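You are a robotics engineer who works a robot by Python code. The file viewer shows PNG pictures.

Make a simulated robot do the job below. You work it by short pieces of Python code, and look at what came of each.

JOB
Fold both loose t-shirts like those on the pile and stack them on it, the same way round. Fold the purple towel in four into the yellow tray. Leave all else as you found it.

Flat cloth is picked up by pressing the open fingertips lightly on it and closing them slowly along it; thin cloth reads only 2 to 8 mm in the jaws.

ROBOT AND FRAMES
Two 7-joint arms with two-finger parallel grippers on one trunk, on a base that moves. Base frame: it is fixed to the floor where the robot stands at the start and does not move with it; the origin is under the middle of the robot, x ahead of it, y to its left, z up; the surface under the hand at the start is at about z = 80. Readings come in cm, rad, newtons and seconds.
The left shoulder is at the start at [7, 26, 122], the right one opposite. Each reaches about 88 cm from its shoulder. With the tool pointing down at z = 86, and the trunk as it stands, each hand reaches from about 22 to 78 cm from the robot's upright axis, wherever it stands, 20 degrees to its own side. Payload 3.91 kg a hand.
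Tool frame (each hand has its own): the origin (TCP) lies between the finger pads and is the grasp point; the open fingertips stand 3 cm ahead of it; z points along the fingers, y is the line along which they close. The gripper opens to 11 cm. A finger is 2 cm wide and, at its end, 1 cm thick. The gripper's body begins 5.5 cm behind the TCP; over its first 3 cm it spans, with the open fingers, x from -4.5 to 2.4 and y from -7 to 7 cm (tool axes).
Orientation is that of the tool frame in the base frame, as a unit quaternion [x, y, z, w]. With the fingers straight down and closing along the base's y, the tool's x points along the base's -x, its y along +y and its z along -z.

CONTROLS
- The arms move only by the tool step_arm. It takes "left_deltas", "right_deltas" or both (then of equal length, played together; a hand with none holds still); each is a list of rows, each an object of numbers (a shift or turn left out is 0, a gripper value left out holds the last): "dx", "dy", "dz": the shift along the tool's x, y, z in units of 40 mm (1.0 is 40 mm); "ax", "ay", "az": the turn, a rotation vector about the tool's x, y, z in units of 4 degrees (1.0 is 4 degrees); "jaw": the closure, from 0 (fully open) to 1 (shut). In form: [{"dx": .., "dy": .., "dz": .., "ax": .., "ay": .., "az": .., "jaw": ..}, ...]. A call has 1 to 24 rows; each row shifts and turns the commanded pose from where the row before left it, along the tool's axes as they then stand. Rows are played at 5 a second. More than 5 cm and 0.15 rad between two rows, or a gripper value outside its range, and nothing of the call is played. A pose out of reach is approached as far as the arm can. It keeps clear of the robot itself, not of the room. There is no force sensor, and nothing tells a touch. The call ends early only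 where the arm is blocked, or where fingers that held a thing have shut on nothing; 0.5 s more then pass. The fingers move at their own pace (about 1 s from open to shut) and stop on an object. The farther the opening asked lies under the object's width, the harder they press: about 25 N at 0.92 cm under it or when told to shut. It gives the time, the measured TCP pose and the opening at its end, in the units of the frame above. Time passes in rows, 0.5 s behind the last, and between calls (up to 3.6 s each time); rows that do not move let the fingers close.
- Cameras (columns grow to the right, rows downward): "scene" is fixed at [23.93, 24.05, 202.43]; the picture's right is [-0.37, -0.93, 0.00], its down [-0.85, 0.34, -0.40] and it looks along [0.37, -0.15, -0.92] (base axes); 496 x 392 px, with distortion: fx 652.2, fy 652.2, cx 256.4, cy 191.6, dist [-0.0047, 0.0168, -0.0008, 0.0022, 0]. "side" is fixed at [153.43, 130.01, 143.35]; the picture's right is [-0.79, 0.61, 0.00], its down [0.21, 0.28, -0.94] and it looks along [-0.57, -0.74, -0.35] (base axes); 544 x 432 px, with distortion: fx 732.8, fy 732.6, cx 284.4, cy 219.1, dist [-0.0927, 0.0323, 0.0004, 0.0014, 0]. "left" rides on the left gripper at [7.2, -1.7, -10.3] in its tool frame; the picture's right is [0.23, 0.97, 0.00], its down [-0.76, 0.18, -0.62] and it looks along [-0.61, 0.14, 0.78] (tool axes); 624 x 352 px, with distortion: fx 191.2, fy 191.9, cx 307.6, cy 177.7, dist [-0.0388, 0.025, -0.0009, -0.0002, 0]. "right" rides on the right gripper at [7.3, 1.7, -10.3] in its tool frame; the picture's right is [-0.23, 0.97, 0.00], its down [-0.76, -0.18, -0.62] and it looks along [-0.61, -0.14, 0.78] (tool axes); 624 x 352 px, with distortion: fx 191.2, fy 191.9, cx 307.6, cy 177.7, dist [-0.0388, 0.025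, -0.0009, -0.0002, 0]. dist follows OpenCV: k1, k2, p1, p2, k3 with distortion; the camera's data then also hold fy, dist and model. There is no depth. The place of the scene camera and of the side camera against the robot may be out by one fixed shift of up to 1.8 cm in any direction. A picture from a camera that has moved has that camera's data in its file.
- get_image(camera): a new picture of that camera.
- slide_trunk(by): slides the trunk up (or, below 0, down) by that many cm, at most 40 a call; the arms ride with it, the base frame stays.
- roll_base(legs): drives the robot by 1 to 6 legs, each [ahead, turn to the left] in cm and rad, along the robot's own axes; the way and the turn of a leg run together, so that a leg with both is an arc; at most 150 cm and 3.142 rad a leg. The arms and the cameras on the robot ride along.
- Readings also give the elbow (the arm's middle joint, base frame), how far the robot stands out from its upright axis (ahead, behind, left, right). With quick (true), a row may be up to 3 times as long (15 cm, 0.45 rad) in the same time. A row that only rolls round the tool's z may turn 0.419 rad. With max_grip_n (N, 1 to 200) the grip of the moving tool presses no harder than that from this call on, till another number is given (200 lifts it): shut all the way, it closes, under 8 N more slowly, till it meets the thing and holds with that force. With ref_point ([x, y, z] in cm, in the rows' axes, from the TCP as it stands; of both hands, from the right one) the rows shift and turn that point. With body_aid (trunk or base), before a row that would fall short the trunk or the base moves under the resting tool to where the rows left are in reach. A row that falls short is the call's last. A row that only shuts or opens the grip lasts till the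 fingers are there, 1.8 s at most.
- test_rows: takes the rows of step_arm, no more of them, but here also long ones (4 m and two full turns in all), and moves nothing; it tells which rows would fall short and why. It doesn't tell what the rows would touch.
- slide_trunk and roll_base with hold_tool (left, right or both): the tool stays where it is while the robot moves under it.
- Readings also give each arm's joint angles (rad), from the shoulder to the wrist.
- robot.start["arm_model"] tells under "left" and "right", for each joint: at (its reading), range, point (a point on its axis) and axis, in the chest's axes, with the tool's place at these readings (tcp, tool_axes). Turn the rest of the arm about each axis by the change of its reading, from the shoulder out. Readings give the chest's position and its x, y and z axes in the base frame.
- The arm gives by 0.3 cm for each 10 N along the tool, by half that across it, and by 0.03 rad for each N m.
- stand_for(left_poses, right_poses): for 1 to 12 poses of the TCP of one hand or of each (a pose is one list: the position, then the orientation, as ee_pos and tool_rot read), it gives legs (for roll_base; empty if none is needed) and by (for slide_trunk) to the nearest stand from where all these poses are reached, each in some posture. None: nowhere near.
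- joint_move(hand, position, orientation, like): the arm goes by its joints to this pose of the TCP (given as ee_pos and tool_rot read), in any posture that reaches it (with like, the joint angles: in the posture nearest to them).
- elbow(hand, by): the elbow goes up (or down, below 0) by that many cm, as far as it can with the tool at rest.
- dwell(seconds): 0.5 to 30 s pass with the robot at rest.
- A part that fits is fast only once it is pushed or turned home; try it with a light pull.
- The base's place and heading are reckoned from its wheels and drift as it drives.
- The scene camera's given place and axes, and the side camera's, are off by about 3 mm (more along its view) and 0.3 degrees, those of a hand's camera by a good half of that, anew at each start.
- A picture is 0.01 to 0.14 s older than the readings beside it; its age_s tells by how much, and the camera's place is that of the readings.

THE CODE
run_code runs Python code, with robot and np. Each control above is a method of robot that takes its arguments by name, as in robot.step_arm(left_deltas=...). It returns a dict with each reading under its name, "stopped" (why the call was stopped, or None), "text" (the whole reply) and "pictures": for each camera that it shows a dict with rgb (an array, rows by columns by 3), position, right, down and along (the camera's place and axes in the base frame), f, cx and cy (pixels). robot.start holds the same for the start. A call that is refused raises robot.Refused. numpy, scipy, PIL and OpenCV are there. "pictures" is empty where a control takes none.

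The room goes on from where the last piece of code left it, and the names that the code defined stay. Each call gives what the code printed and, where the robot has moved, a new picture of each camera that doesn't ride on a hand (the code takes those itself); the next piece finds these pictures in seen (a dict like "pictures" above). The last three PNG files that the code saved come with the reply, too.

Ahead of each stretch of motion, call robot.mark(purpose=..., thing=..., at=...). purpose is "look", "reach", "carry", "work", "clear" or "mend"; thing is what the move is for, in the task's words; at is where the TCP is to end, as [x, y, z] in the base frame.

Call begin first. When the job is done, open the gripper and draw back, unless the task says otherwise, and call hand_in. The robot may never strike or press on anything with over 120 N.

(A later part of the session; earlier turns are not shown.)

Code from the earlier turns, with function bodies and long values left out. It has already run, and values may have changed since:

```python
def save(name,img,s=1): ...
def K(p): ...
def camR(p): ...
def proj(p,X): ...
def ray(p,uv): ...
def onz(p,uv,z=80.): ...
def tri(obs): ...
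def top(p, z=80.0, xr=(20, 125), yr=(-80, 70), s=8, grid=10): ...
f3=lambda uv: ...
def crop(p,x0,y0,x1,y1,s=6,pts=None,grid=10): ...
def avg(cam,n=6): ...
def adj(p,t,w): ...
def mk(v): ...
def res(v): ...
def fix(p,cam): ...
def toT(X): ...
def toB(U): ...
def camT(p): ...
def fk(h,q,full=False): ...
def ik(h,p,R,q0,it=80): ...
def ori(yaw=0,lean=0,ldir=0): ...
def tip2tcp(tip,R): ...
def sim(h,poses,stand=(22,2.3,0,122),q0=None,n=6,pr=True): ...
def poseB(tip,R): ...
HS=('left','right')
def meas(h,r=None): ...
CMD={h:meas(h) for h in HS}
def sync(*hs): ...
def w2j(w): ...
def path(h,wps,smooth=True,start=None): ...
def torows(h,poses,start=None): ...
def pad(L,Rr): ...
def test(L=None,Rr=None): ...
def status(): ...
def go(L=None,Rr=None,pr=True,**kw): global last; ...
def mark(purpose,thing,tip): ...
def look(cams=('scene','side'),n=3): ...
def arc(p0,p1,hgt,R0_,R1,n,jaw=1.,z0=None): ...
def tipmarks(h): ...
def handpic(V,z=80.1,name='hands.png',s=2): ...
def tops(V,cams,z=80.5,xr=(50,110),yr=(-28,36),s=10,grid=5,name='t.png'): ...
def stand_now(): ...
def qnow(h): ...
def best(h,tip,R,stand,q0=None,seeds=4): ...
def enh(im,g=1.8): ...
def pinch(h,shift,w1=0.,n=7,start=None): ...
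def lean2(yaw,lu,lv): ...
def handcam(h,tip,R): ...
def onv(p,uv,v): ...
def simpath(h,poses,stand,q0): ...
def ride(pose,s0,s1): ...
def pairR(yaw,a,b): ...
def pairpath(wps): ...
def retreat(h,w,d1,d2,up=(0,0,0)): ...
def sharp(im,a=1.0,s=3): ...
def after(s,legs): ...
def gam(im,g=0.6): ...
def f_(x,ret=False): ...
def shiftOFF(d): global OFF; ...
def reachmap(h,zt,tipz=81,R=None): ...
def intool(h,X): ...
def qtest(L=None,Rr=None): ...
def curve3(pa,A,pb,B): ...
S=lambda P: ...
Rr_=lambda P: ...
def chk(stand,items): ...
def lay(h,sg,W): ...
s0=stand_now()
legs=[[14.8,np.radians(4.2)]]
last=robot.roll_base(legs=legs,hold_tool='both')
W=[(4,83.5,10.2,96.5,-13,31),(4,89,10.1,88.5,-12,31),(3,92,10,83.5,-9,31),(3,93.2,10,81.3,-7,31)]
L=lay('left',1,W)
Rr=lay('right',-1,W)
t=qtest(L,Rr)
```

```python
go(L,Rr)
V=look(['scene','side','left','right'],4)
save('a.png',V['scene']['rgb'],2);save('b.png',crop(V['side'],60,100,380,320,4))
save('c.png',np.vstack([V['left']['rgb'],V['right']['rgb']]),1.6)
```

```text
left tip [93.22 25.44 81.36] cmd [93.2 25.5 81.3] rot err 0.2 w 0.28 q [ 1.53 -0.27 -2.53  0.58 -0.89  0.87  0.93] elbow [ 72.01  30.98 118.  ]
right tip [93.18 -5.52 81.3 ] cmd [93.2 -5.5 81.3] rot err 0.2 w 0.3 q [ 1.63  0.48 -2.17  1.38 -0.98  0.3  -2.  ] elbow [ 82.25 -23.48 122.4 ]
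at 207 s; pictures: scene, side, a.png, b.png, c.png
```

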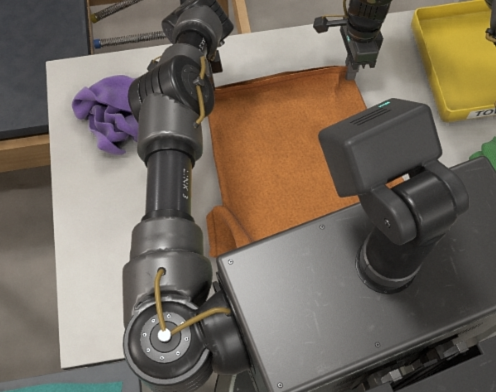

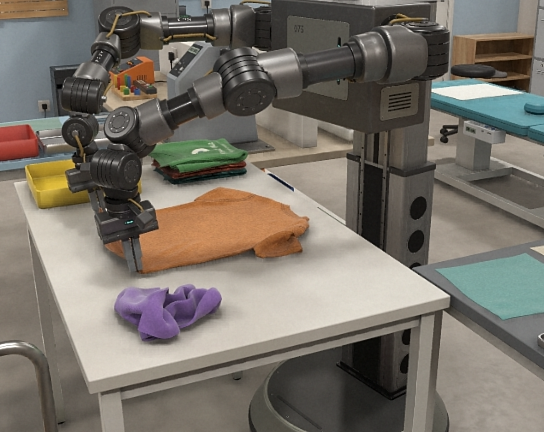

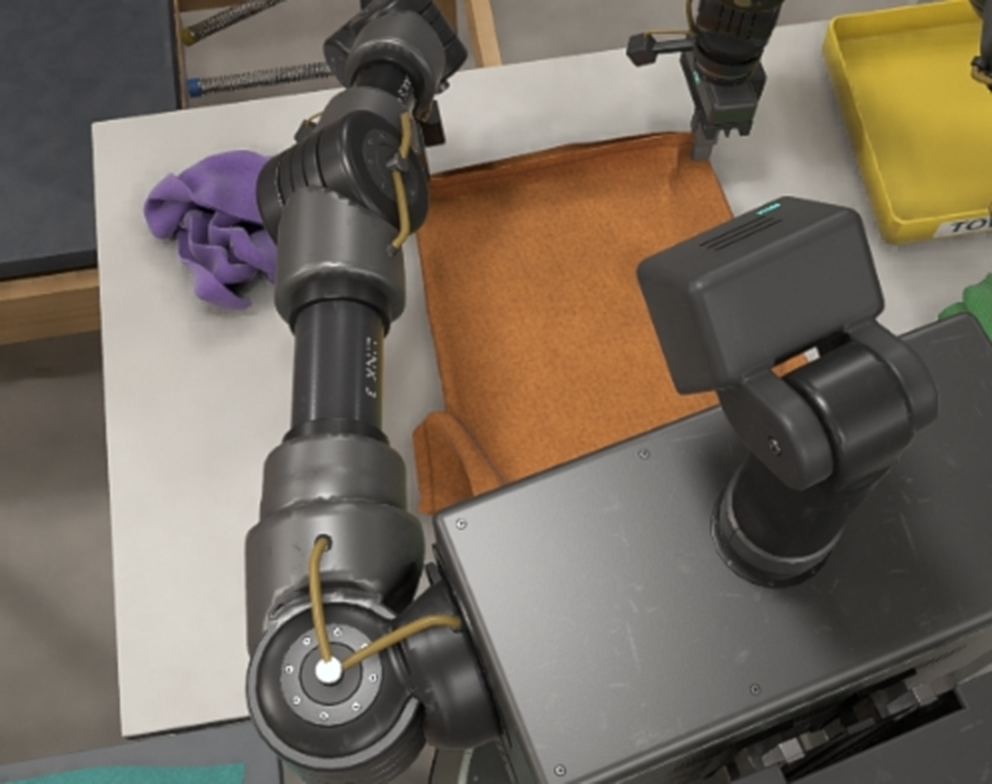

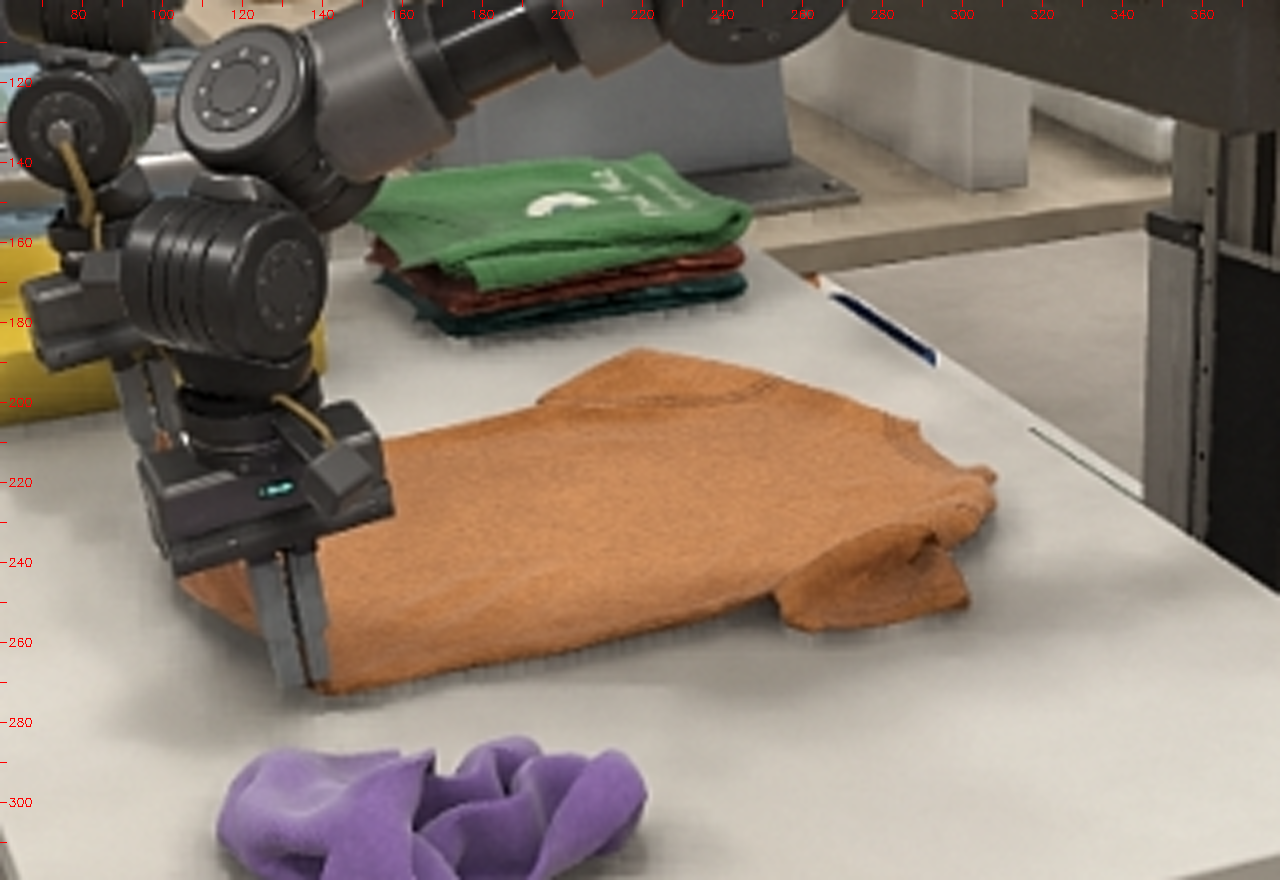

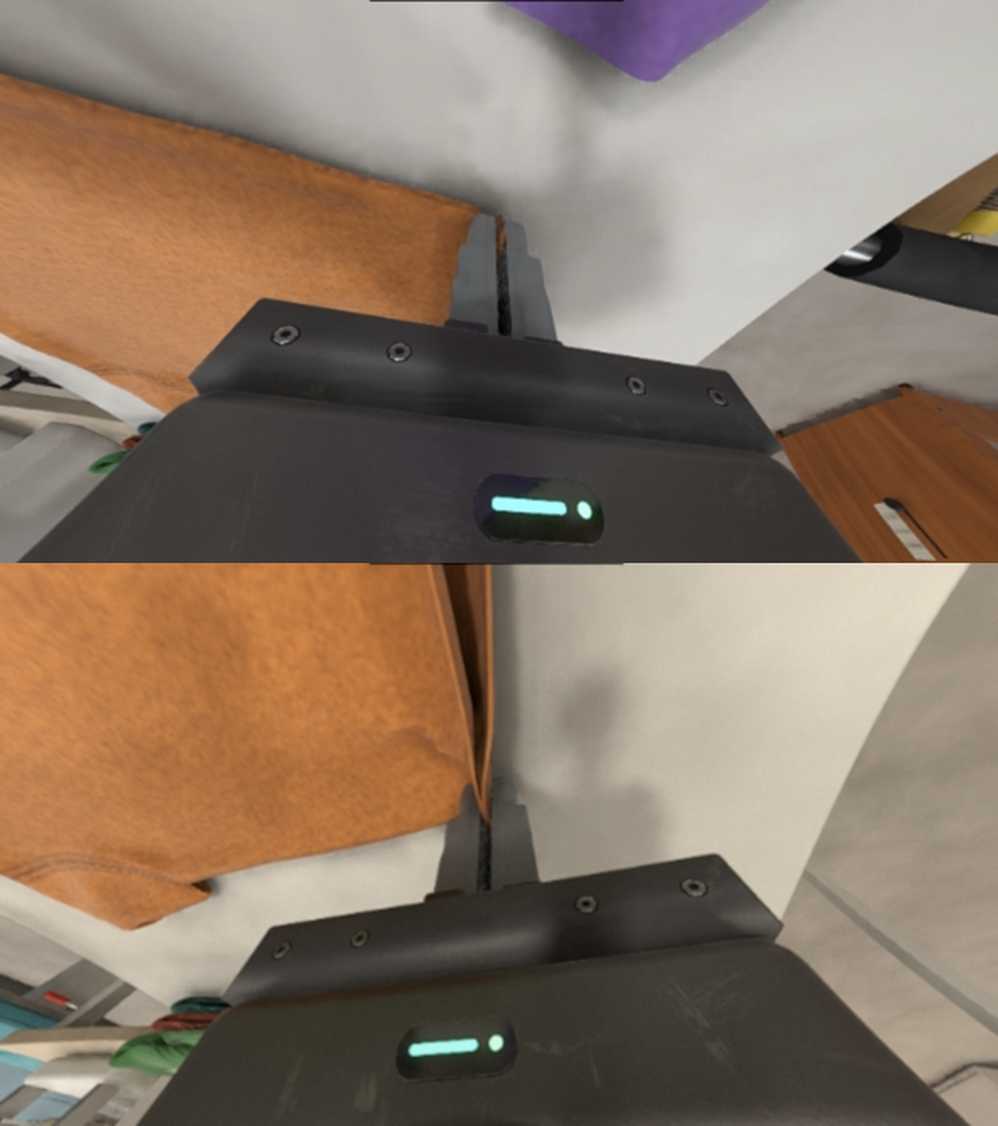

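```python
L=path('left',[(3,[94.8,25.5,81.6],lean2(-90,-3,-4),3.4),(4,[97.8,25.5,82.6],lean2(-90,6,-3),3.6),(4,[97,26.5,90],lean2(-105,6,0),4.3),(9,[76,30,98],lean2(-170,0,0),None)])
Rr=path('right',[(3,[94.8,-5.5,81.6],lean2(-90,-3,4),3.4),(4,[97.8,-5.5,82.6],lean2(-90,4,3),3.6),(4,[97,-6,90],lean2(-105,2,0),4.3),(9,[78,-8,98],lean2(-170,0,0),None)])
t=qtest(L,Rr);print(t)
if 'every row is in reach' in t:
    mark('clear','orange t-shirt',[76,30,98]);go(L,Rr)
    V=look(['scene','side','left','right'],4)
    save('b.png',crop(V['side'],60,130,380,320,4))
    save('a.png',np.vstack([V['left']['rgb'],V['right']['rgb']]),1.8)
    tops(V,['scene','side','left','right'],z=80.6,xr=(42,102),yr=(-22,38),s=11,name='c.png')
```

```text
every row is in reach
left tip [76.   30.   98.05] cmd [76. 30. 98.] rot err 0.3 w 4.28 q [ 2.09  0.22 -2.16  1.98 -0.95  0.29  0.1 ] elbow [ 66.09  47.61 139.5 ]
right tip [77.99 -7.98 97.98] cmd [78. -8. 98.] rot err 0.2 w 4.32 q [ 2.02  0.68 -2.01  2.3  -1.23  0.17  0.02] elbow [ 77.47 -31.25 134.7 ]
at 212 s; pictures: scene, side, b.png, a.png, c.png
```

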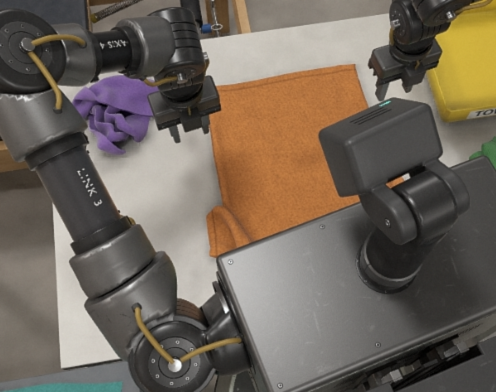

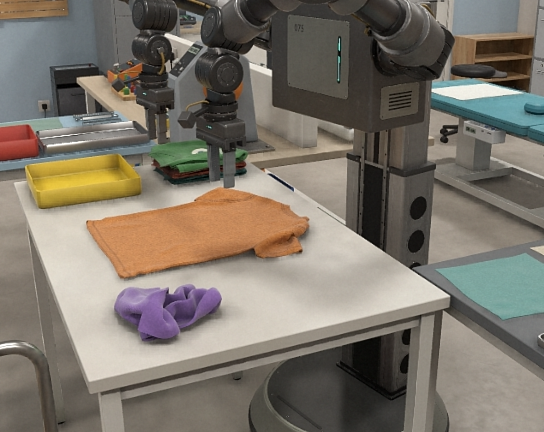

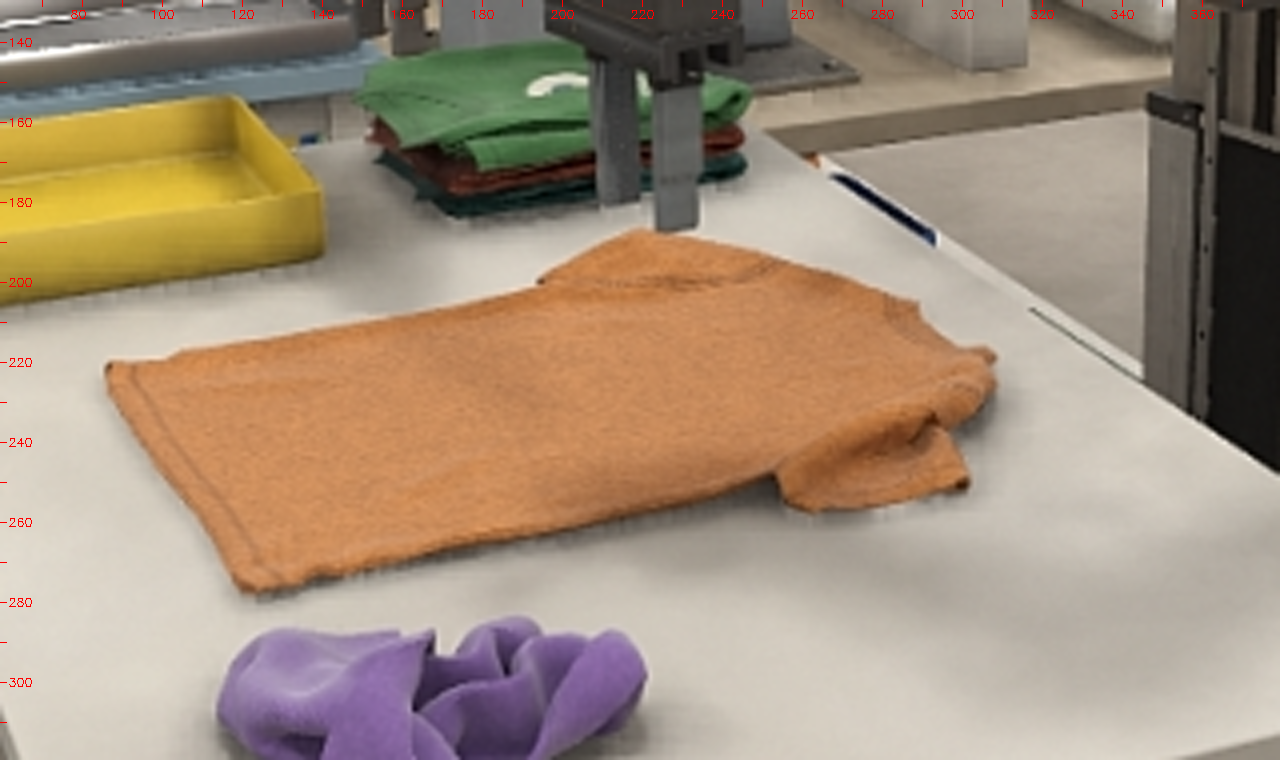

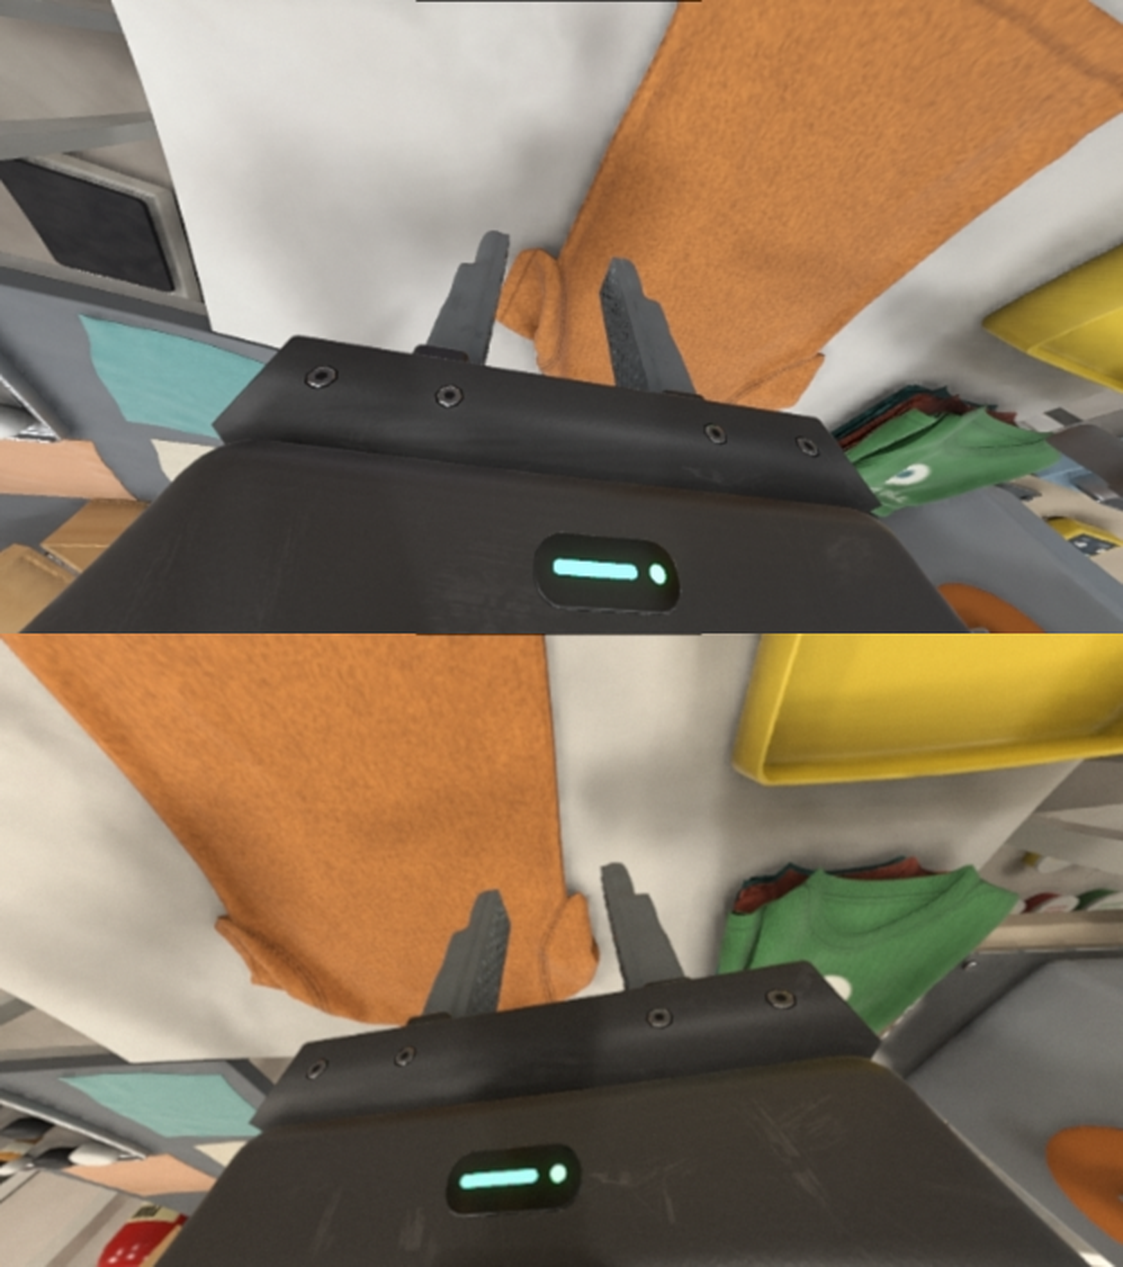

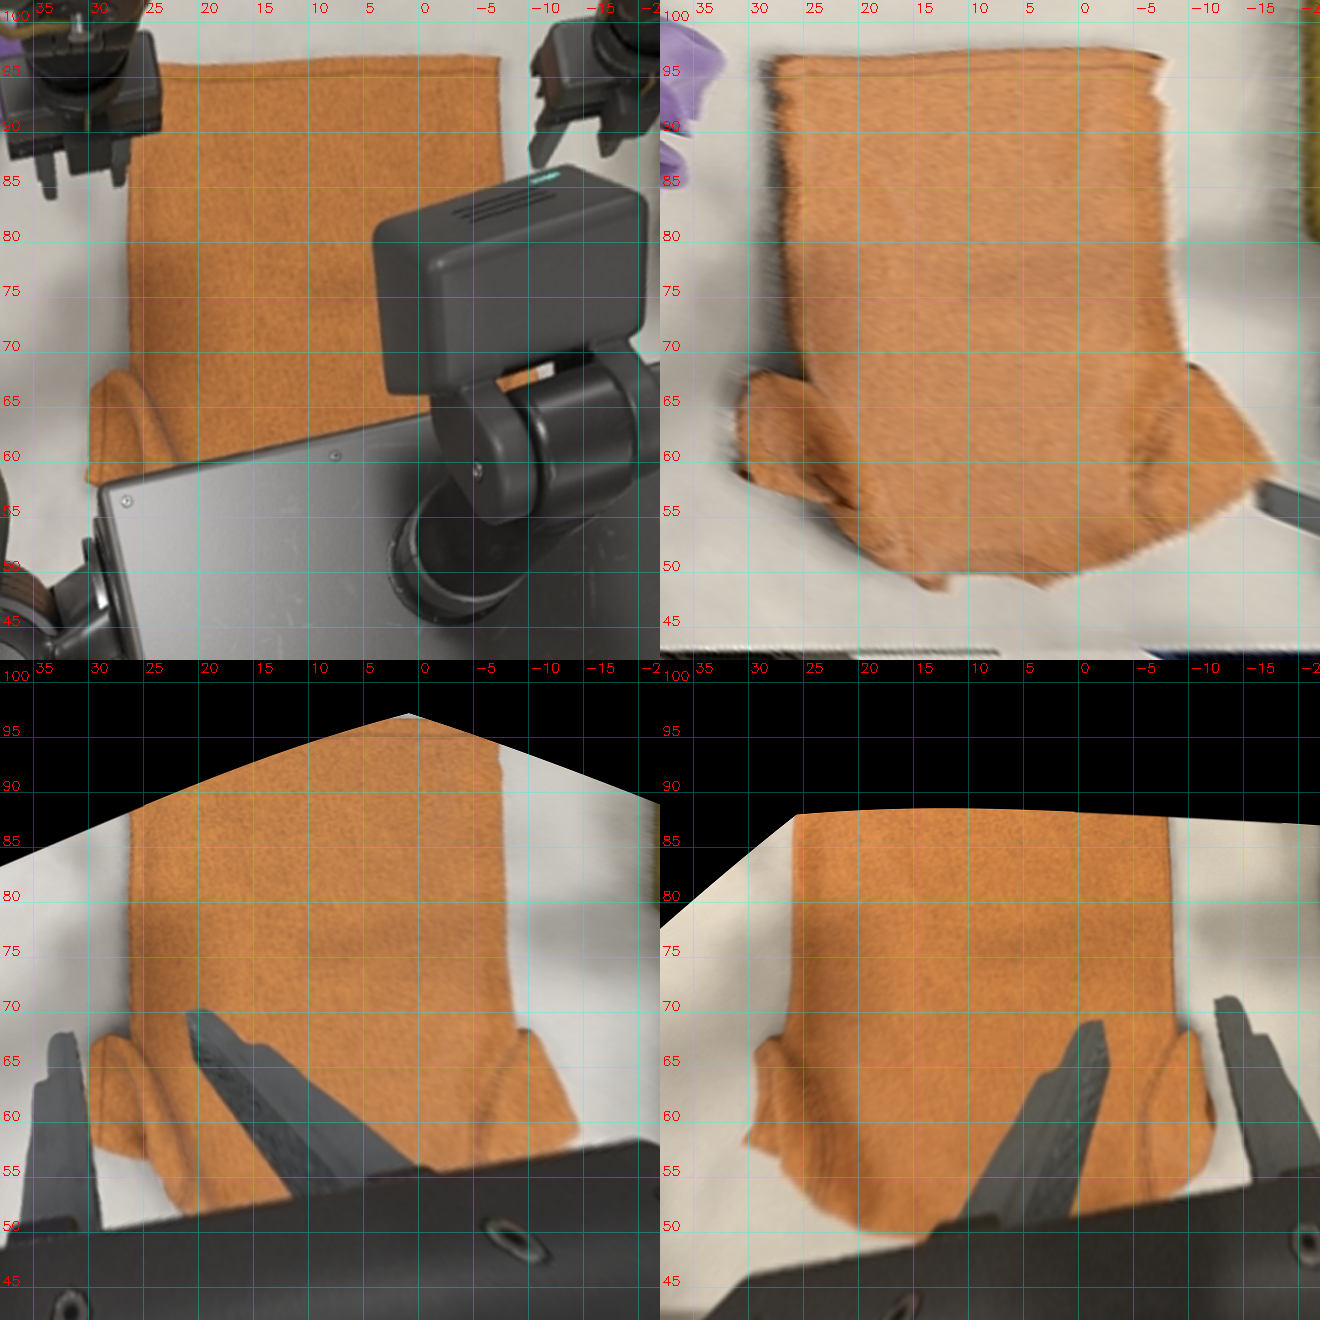

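```python
V=look(['scene','side','left','right'],8)
save('a.png',np.hstack([crop(V['left'],260,120,340,220,8),crop(V['right'],280,125,350,225,8)]))
save('b.png',crop(V['side'],180,175,320,270,9))
print('left cuff near corner',tri([(V['side'],(301.5,251.5)),(V['scene'],(209,256))]))
print('roll',tri([(V['side'],(219,186.5)),(V['right'],(332,176))]))
```

```text
left cuff near corner (array([58.41, 30.31, 80.31]), array([0.11, 0.11]))
roll (array([ 61.77, -12.14,  82.4 ]), array([0.47, 0.47]))
at 212 s; pictures: a.png, b.png
```

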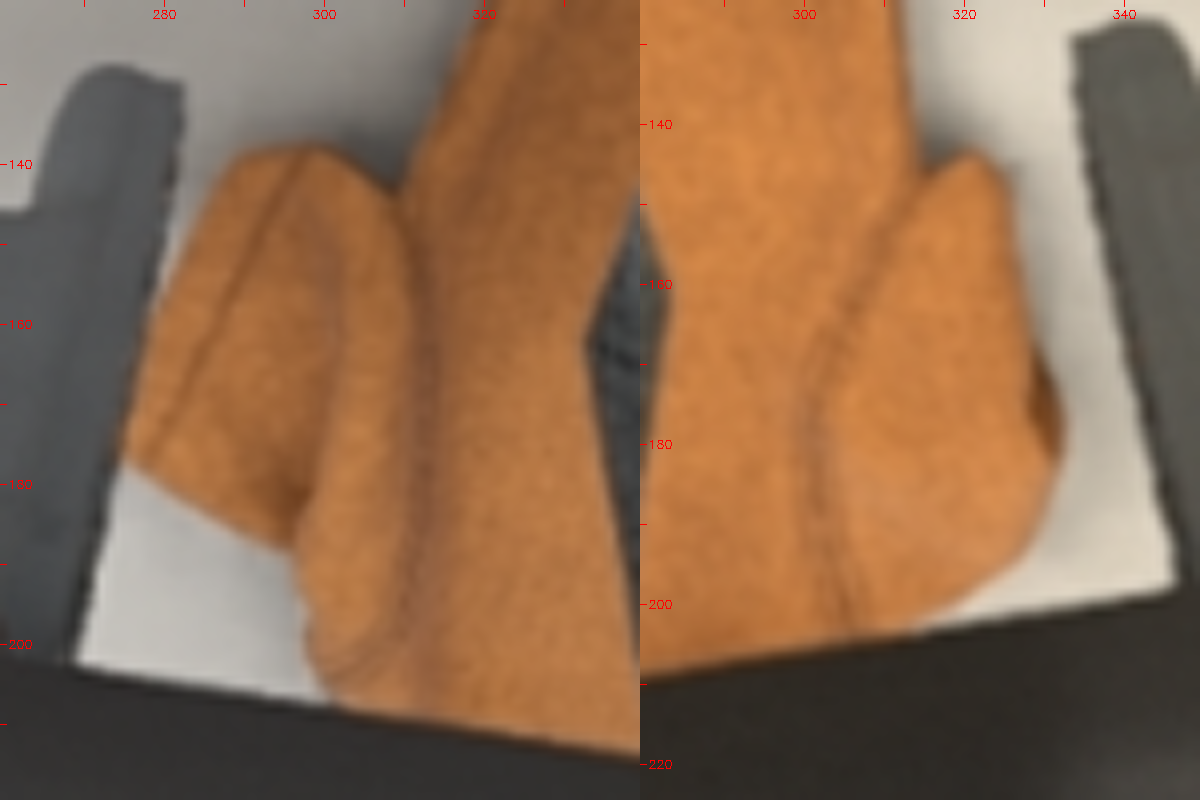

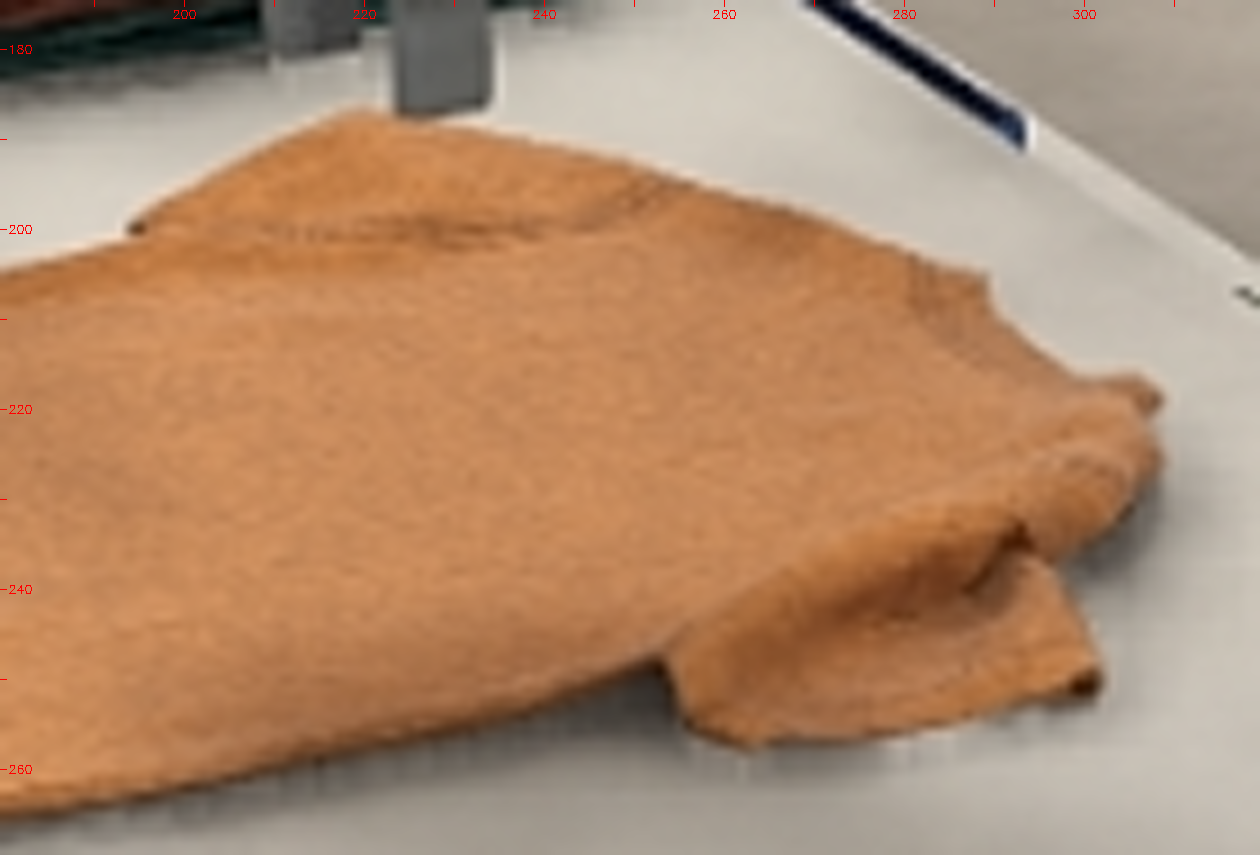

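```python
s0=stand_now();print(np.round(s0,1))
def c1(st,h,p,R): return float(round(best(h,np.array(p,float),R,st,seeds=3)[0],1))
for dz in (0,5):
  for du in (0,-4):
    for hd in (11.7,6,0,-6):
        st=(s0[0]+du,s0[1],hd,s0[3]+dz)
        print(dz,du,hd,'Lstart',c1(st,'left',(61,28,80),ori(-180)),'Rstart',c1(st,'right',(89,23.8,80),ori(-180)),'Lend',[c1(st,'left',(61,5.8,82),lean2(-180,0,lv)) for lv in (0,15,30)],'Rend',[c1(st,'right',(89,16.4,81.6),lean2(-180,0,lv)) for lv in (15,30,40)])
```

```text
[ 32.4   9.   11.7 122.3]
0 0 11.7 Lstart 0.0 Rstart 0.0 Lend [0.0, 4.1, 8.4] Rend [0.0, 0.0, 0.0]
0 0 6 Lstart 0.0 Rstart 1.4 Lend [0.0, 2.5, 6.7] Rend [0.0, 0.0, 0.0]
0 0 0 Lstart 0.0 Rstart 3.8 Lend [0.0, 1.0, 4.9] Rend [0.0, 0.0, 0.0]
0 0 -6 Lstart 0.8 Rstart 7.6 Lend [0.0, 0.0, 3.1] Rend [0.0, 0.0, 0.0]
0 -4 11.7 Lstart 0.0 Rstart 0.3 Lend [0.0, 3.6, 8.1] Rend [0.0, 0.0, 0.0]
0 -4 6 Lstart 0.0 Rstart 3.2 Lend [0.0, 1.9, 6.3] Rend [0.0, 0.0, 0.0]
0 -4 0 Lstart 0.0 Rstart 6.7 Lend [0.0, 0.2, 4.4] Rend [0.0, 0.0, 0.0]
0 -4 -6 Lstart 0.0 Rstart 8.3 Lend [0.0, 0.0, 2.5] Rend [0.8, 0.0, 0.0]
5 0 11.7 Lstart 0.0 Rstart 0.0 Lend [0.0, 3.8, 8.2] Rend [0.0, 0.0, 0.0]
5 0 6 Lstart 0.0 Rstart 2.1 Lend [0.0, 2.4, 6.6] Rend [0.0, 0.0, 0.0]
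5 0 0 Lstart 0.0 Rstart 6.5 Lend [0.0, 0.9, 4.9] Rend [0.0, 0.0, 0.0]
5 0 -6 Lstart 0.0 Rstart 9.2 Lend [0.0, 0.0, 3.2] Rend [0.0, 0.0, 0.0]
5 -4 11.7 Lstart 0.0 Rstart 1.0 Lend [0.0, 3.4, 7.9] Rend [0.0, 0.0, 0.0]
5 -4 6 Lstart 0.0 Rstart 3.8 Lend [0.0, 1.9, 6.3] Rend [0.0, 0.0, 0.0]
5 -4 0 Lstart 0.0 Rstart 7.2 Lend [0.0, 0.2, 4.5] Rend [0.0, 0.0, 0.0]
5 -4 -6 Lstart 0.0 Rstart 12.3 Lend [0.0, 0.0, 2.6] Rend [1.9, 0.0, 0.0]
at 212 s; pictures: none, as the robot has not moved
```

```python
L=path('left',[(8,[61.5,28.2,89],ori(-180),3.8),(4,[60.7,27.9,83.6],None,None)])
Rr=path('right',[(8,[88,19,89],lean2(-180,2,2),3.9),(4,[89.5,23.7,83],lean2(-180,0,0),None)])
L=path('left',[(9,[61.5,28.2,89],ori(-180),3.8),(5,[60.7,27.9,83.6],None,None)])
Rr=path('right',[(9,[87.5,18,90],lean2(-180,2,2),3.9),(5,[89.5,23.7,83],lean2(-180,0,0),None)])
t=qtest(L,Rr);print(t)
if 'every row is in reach' in t:
    mark('reach','orange t-shirt',[60.7,27.9,80]);go(L,Rr)
    V=look(['scene','side','left','right'],4);handpic(V,80.2,'a.png')
    save('b.png',crop(V['side'],60,130,380,320,4))
    tops(V,['left','right'],z=80.4,xr=(48,100),yr=(10,38),s=20,grid=2,name='c.png')
```

```text
every row is in reach
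left tip [60.73 27.9  83.59] cmd [60.7 27.9 83.6] rot err 0.2 w 3.96 q [ 1.74  0.09 -2.25  2.37 -0.96 -0.33  0.35] elbow [ 71.32  43.72 126.5 ]
right tip [89.54 23.7  82.99] cmd [89.5 23.7 83. ] rot err 0.3 w 4.02 q [ 1.58 -0.27 -2.17  0.88 -1.09  0.38 -0.13] elbow [ 77.64   3.76 121.  ]
at 215 s; pictures: scene, side, a.png, b.png, c.png
```

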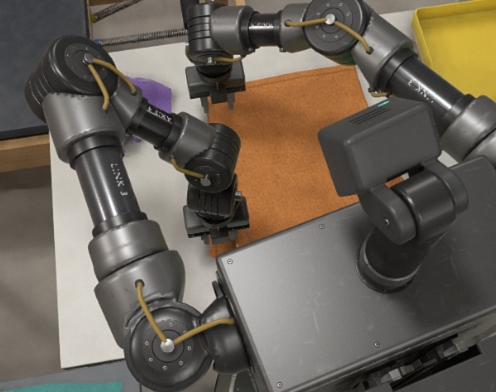

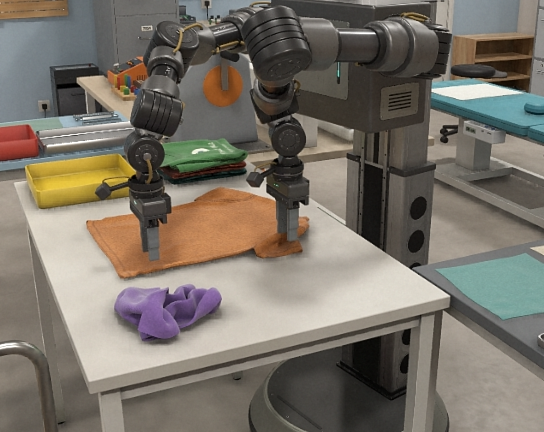

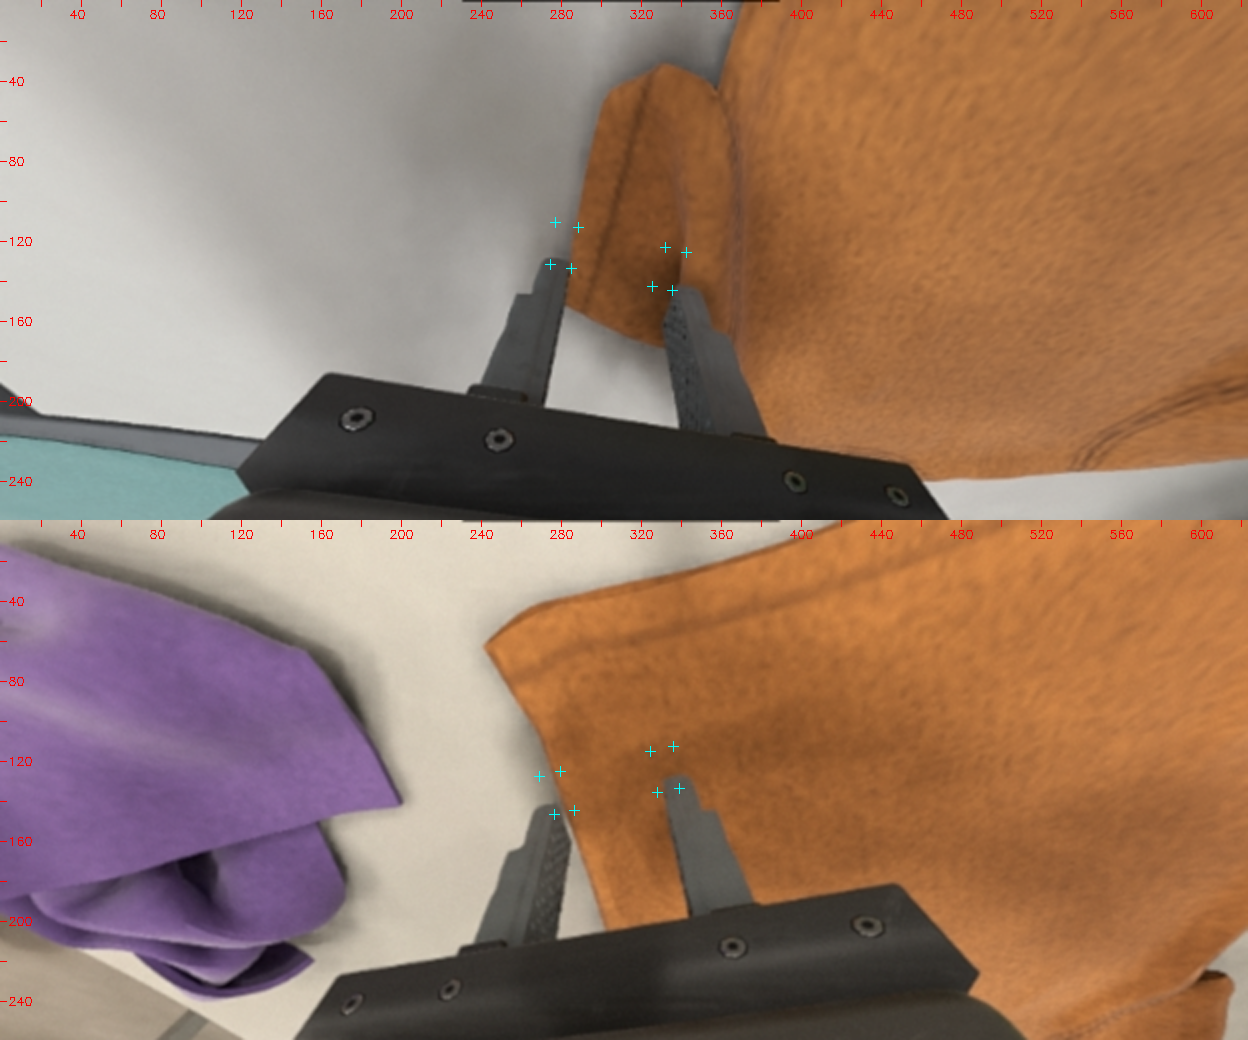

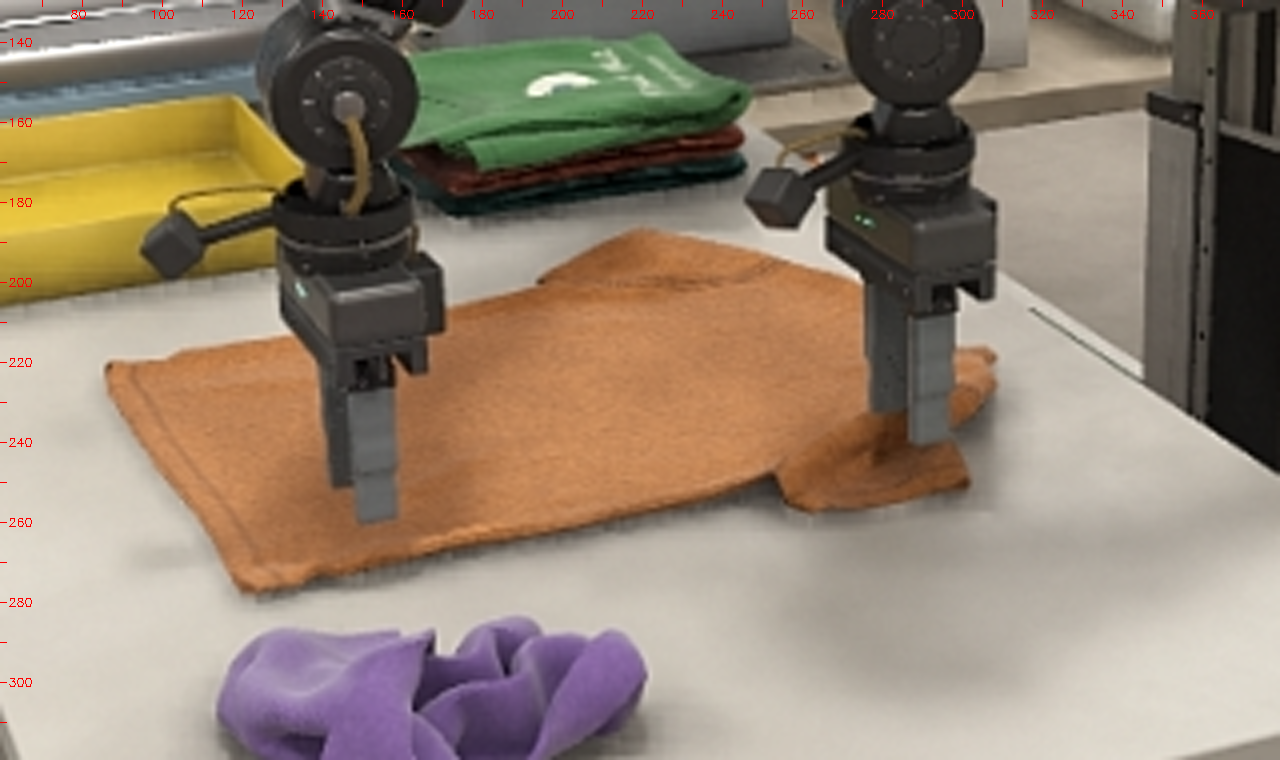

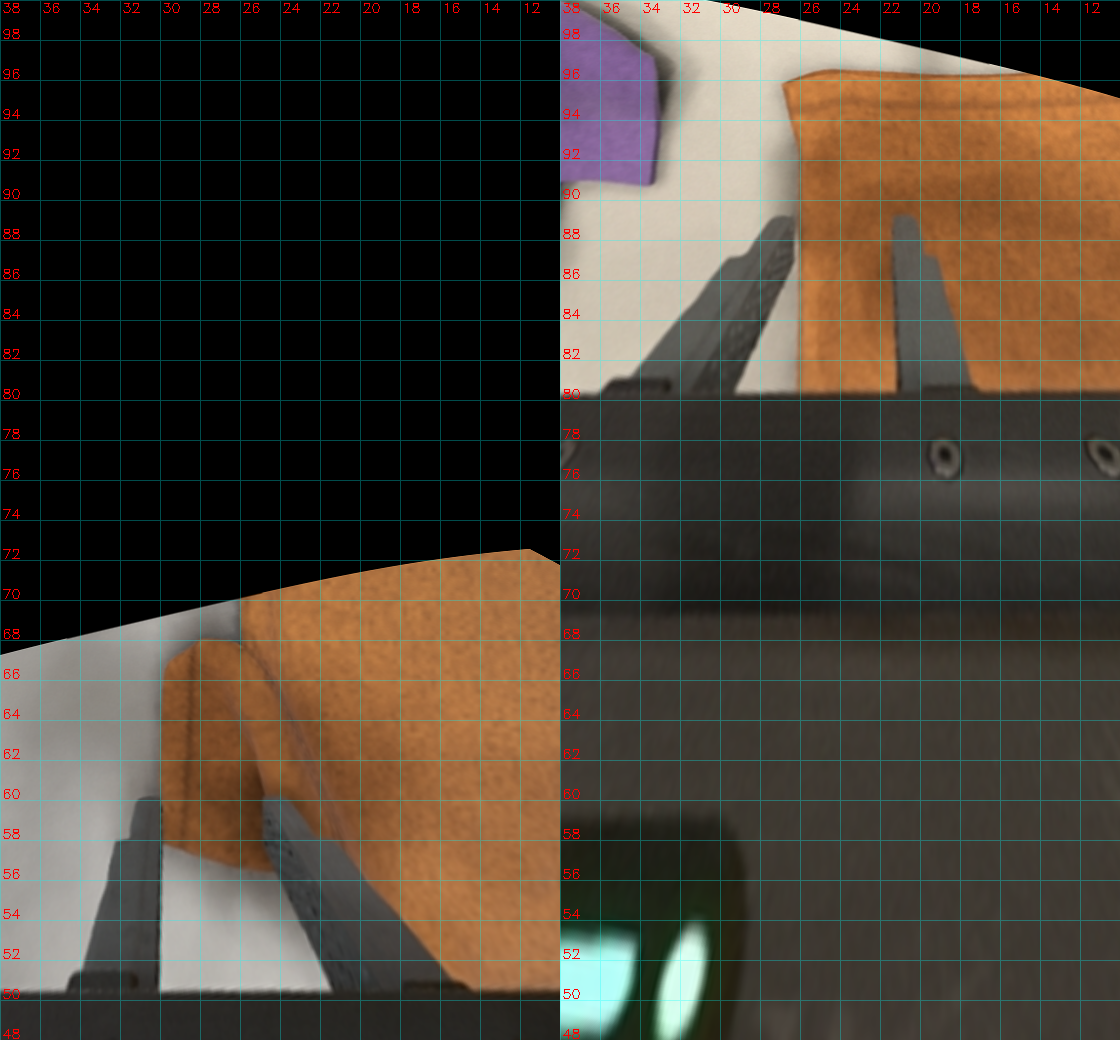

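```python
L=path('left',[(3,[60.5,28.7,81.2],None,3.8),(3,[60.5,27.15,80.65],None,None),(3,[60.5,27.1,79.98],None,None)])
L+=pinch('left',(0,0.8),start=L[-1])
Rr=path('right',[(6,[89.5,23.05,80.7],None,3.9),(3,[89.5,23.05,79.98],None,None)])
Rr+=pinch('right',(0,-1.9),start=Rr[-1])
t=qtest(L,Rr);print(t)
if 'every row is in reach' in t:
    mark('reach','orange t-shirt',[60.5,27.9,80]);go(L,Rr)
    V=look(['left','right'],2);handpic(V,80.2,'a.png')
```

```text
every row is in reach
left tip [60.51 27.67 80.26] cmd [60.5  27.9  79.98] rot err 0.5 w 0.34 q [ 1.6   0.12 -2.23  2.3  -1.02 -0.4   0.28] elbow [ 71.24  45.03 121.6 ]
right tip [89.57 21.25 80.24] cmd [89.5  21.15 79.98] rot err 0.3 w 0.5 q [ 1.52 -0.2  -2.12  0.92 -1.09  0.28 -0.17] elbow [ 78.75   1.44 119.  ]
at 224 s; pictures: scene, side, a.png
```

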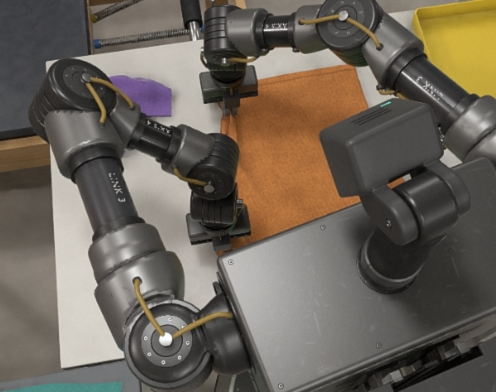

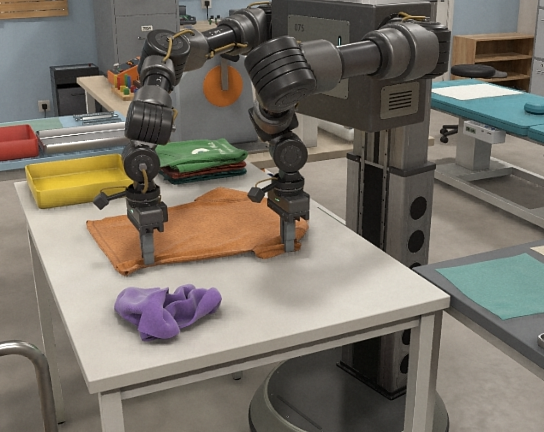

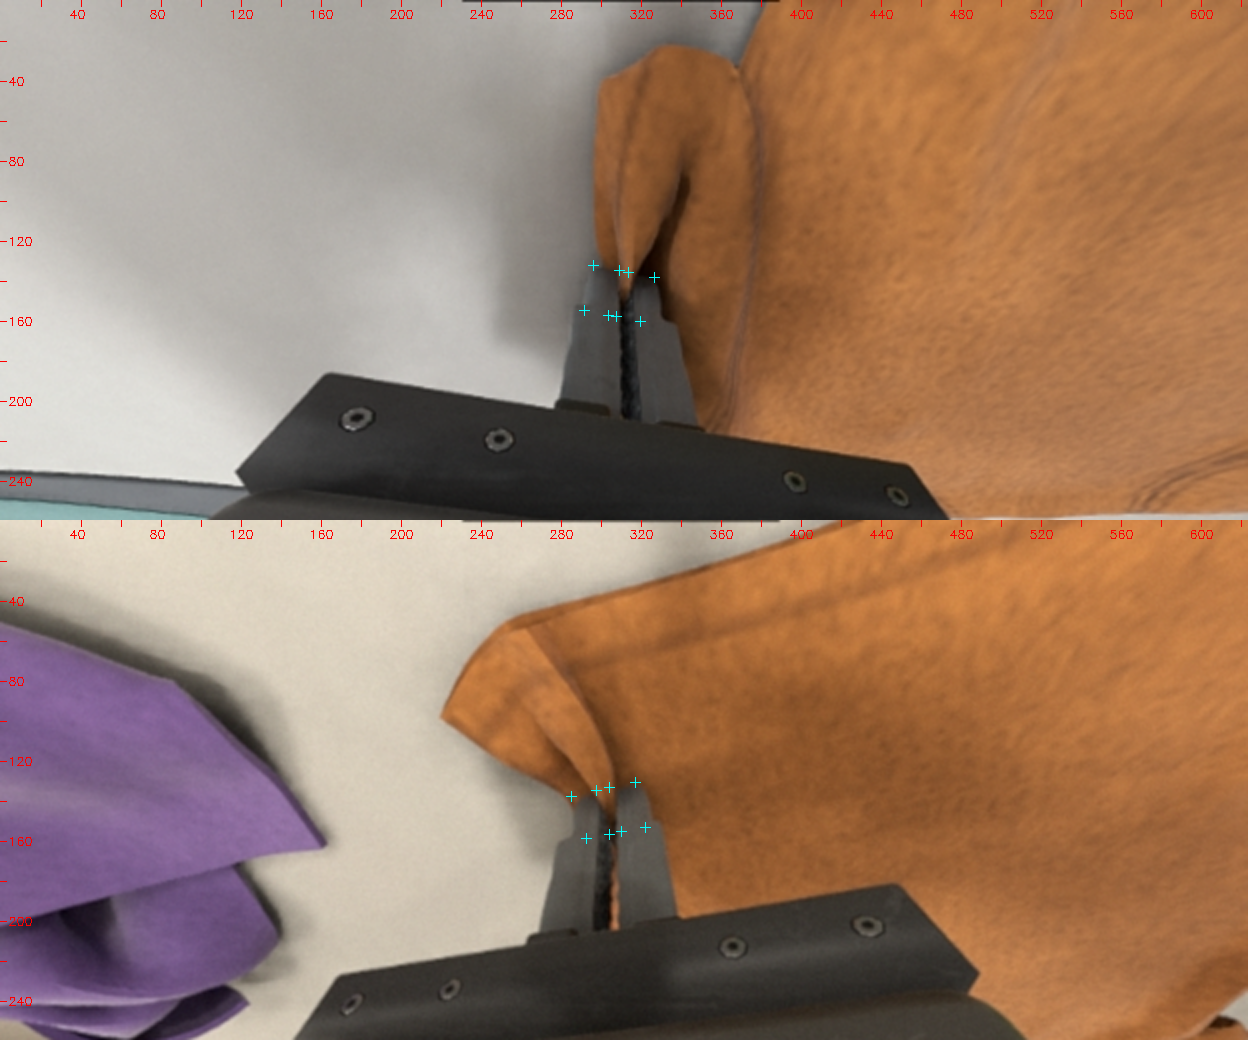

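```python
L=path('left',[(2,[60.4,28.3,80.9],None,None),(6,[59,33.2,81.2],None,None)])
mark('work','orange t-shirt',[59,33.2,81.2]);go(L,None)
V=look(['scene','side','left','right'],4);handpic(V,80.2,'a.png')
save('b.png',crop(V['side'],60,130,380,320,4))
tops(V,['side','left','right','scene'],z=80.6,xr=(42,102),yr=(-22,38),s=11,name='c.png')
```

```text
left tip [59.06 33.1  81.21] cmd [59.  33.2 81.2] rot err 0.4 w 0.34 q [ 1.59  0.31 -2.22  2.4  -1.08 -0.45  0.2 ] elbow [ 68.8   51.67 121.3 ]
right tip [89.56 21.25 80.23] cmd [89.5  21.15 79.98] rot err 0.4 w 0.5 q [ 1.52 -0.2  -2.12  0.92 -1.09  0.28 -0.17] elbow [ 78.87   1.36 118.9 ]
at 226 s; pictures: scene, side, a.png, b.png, c.png
```

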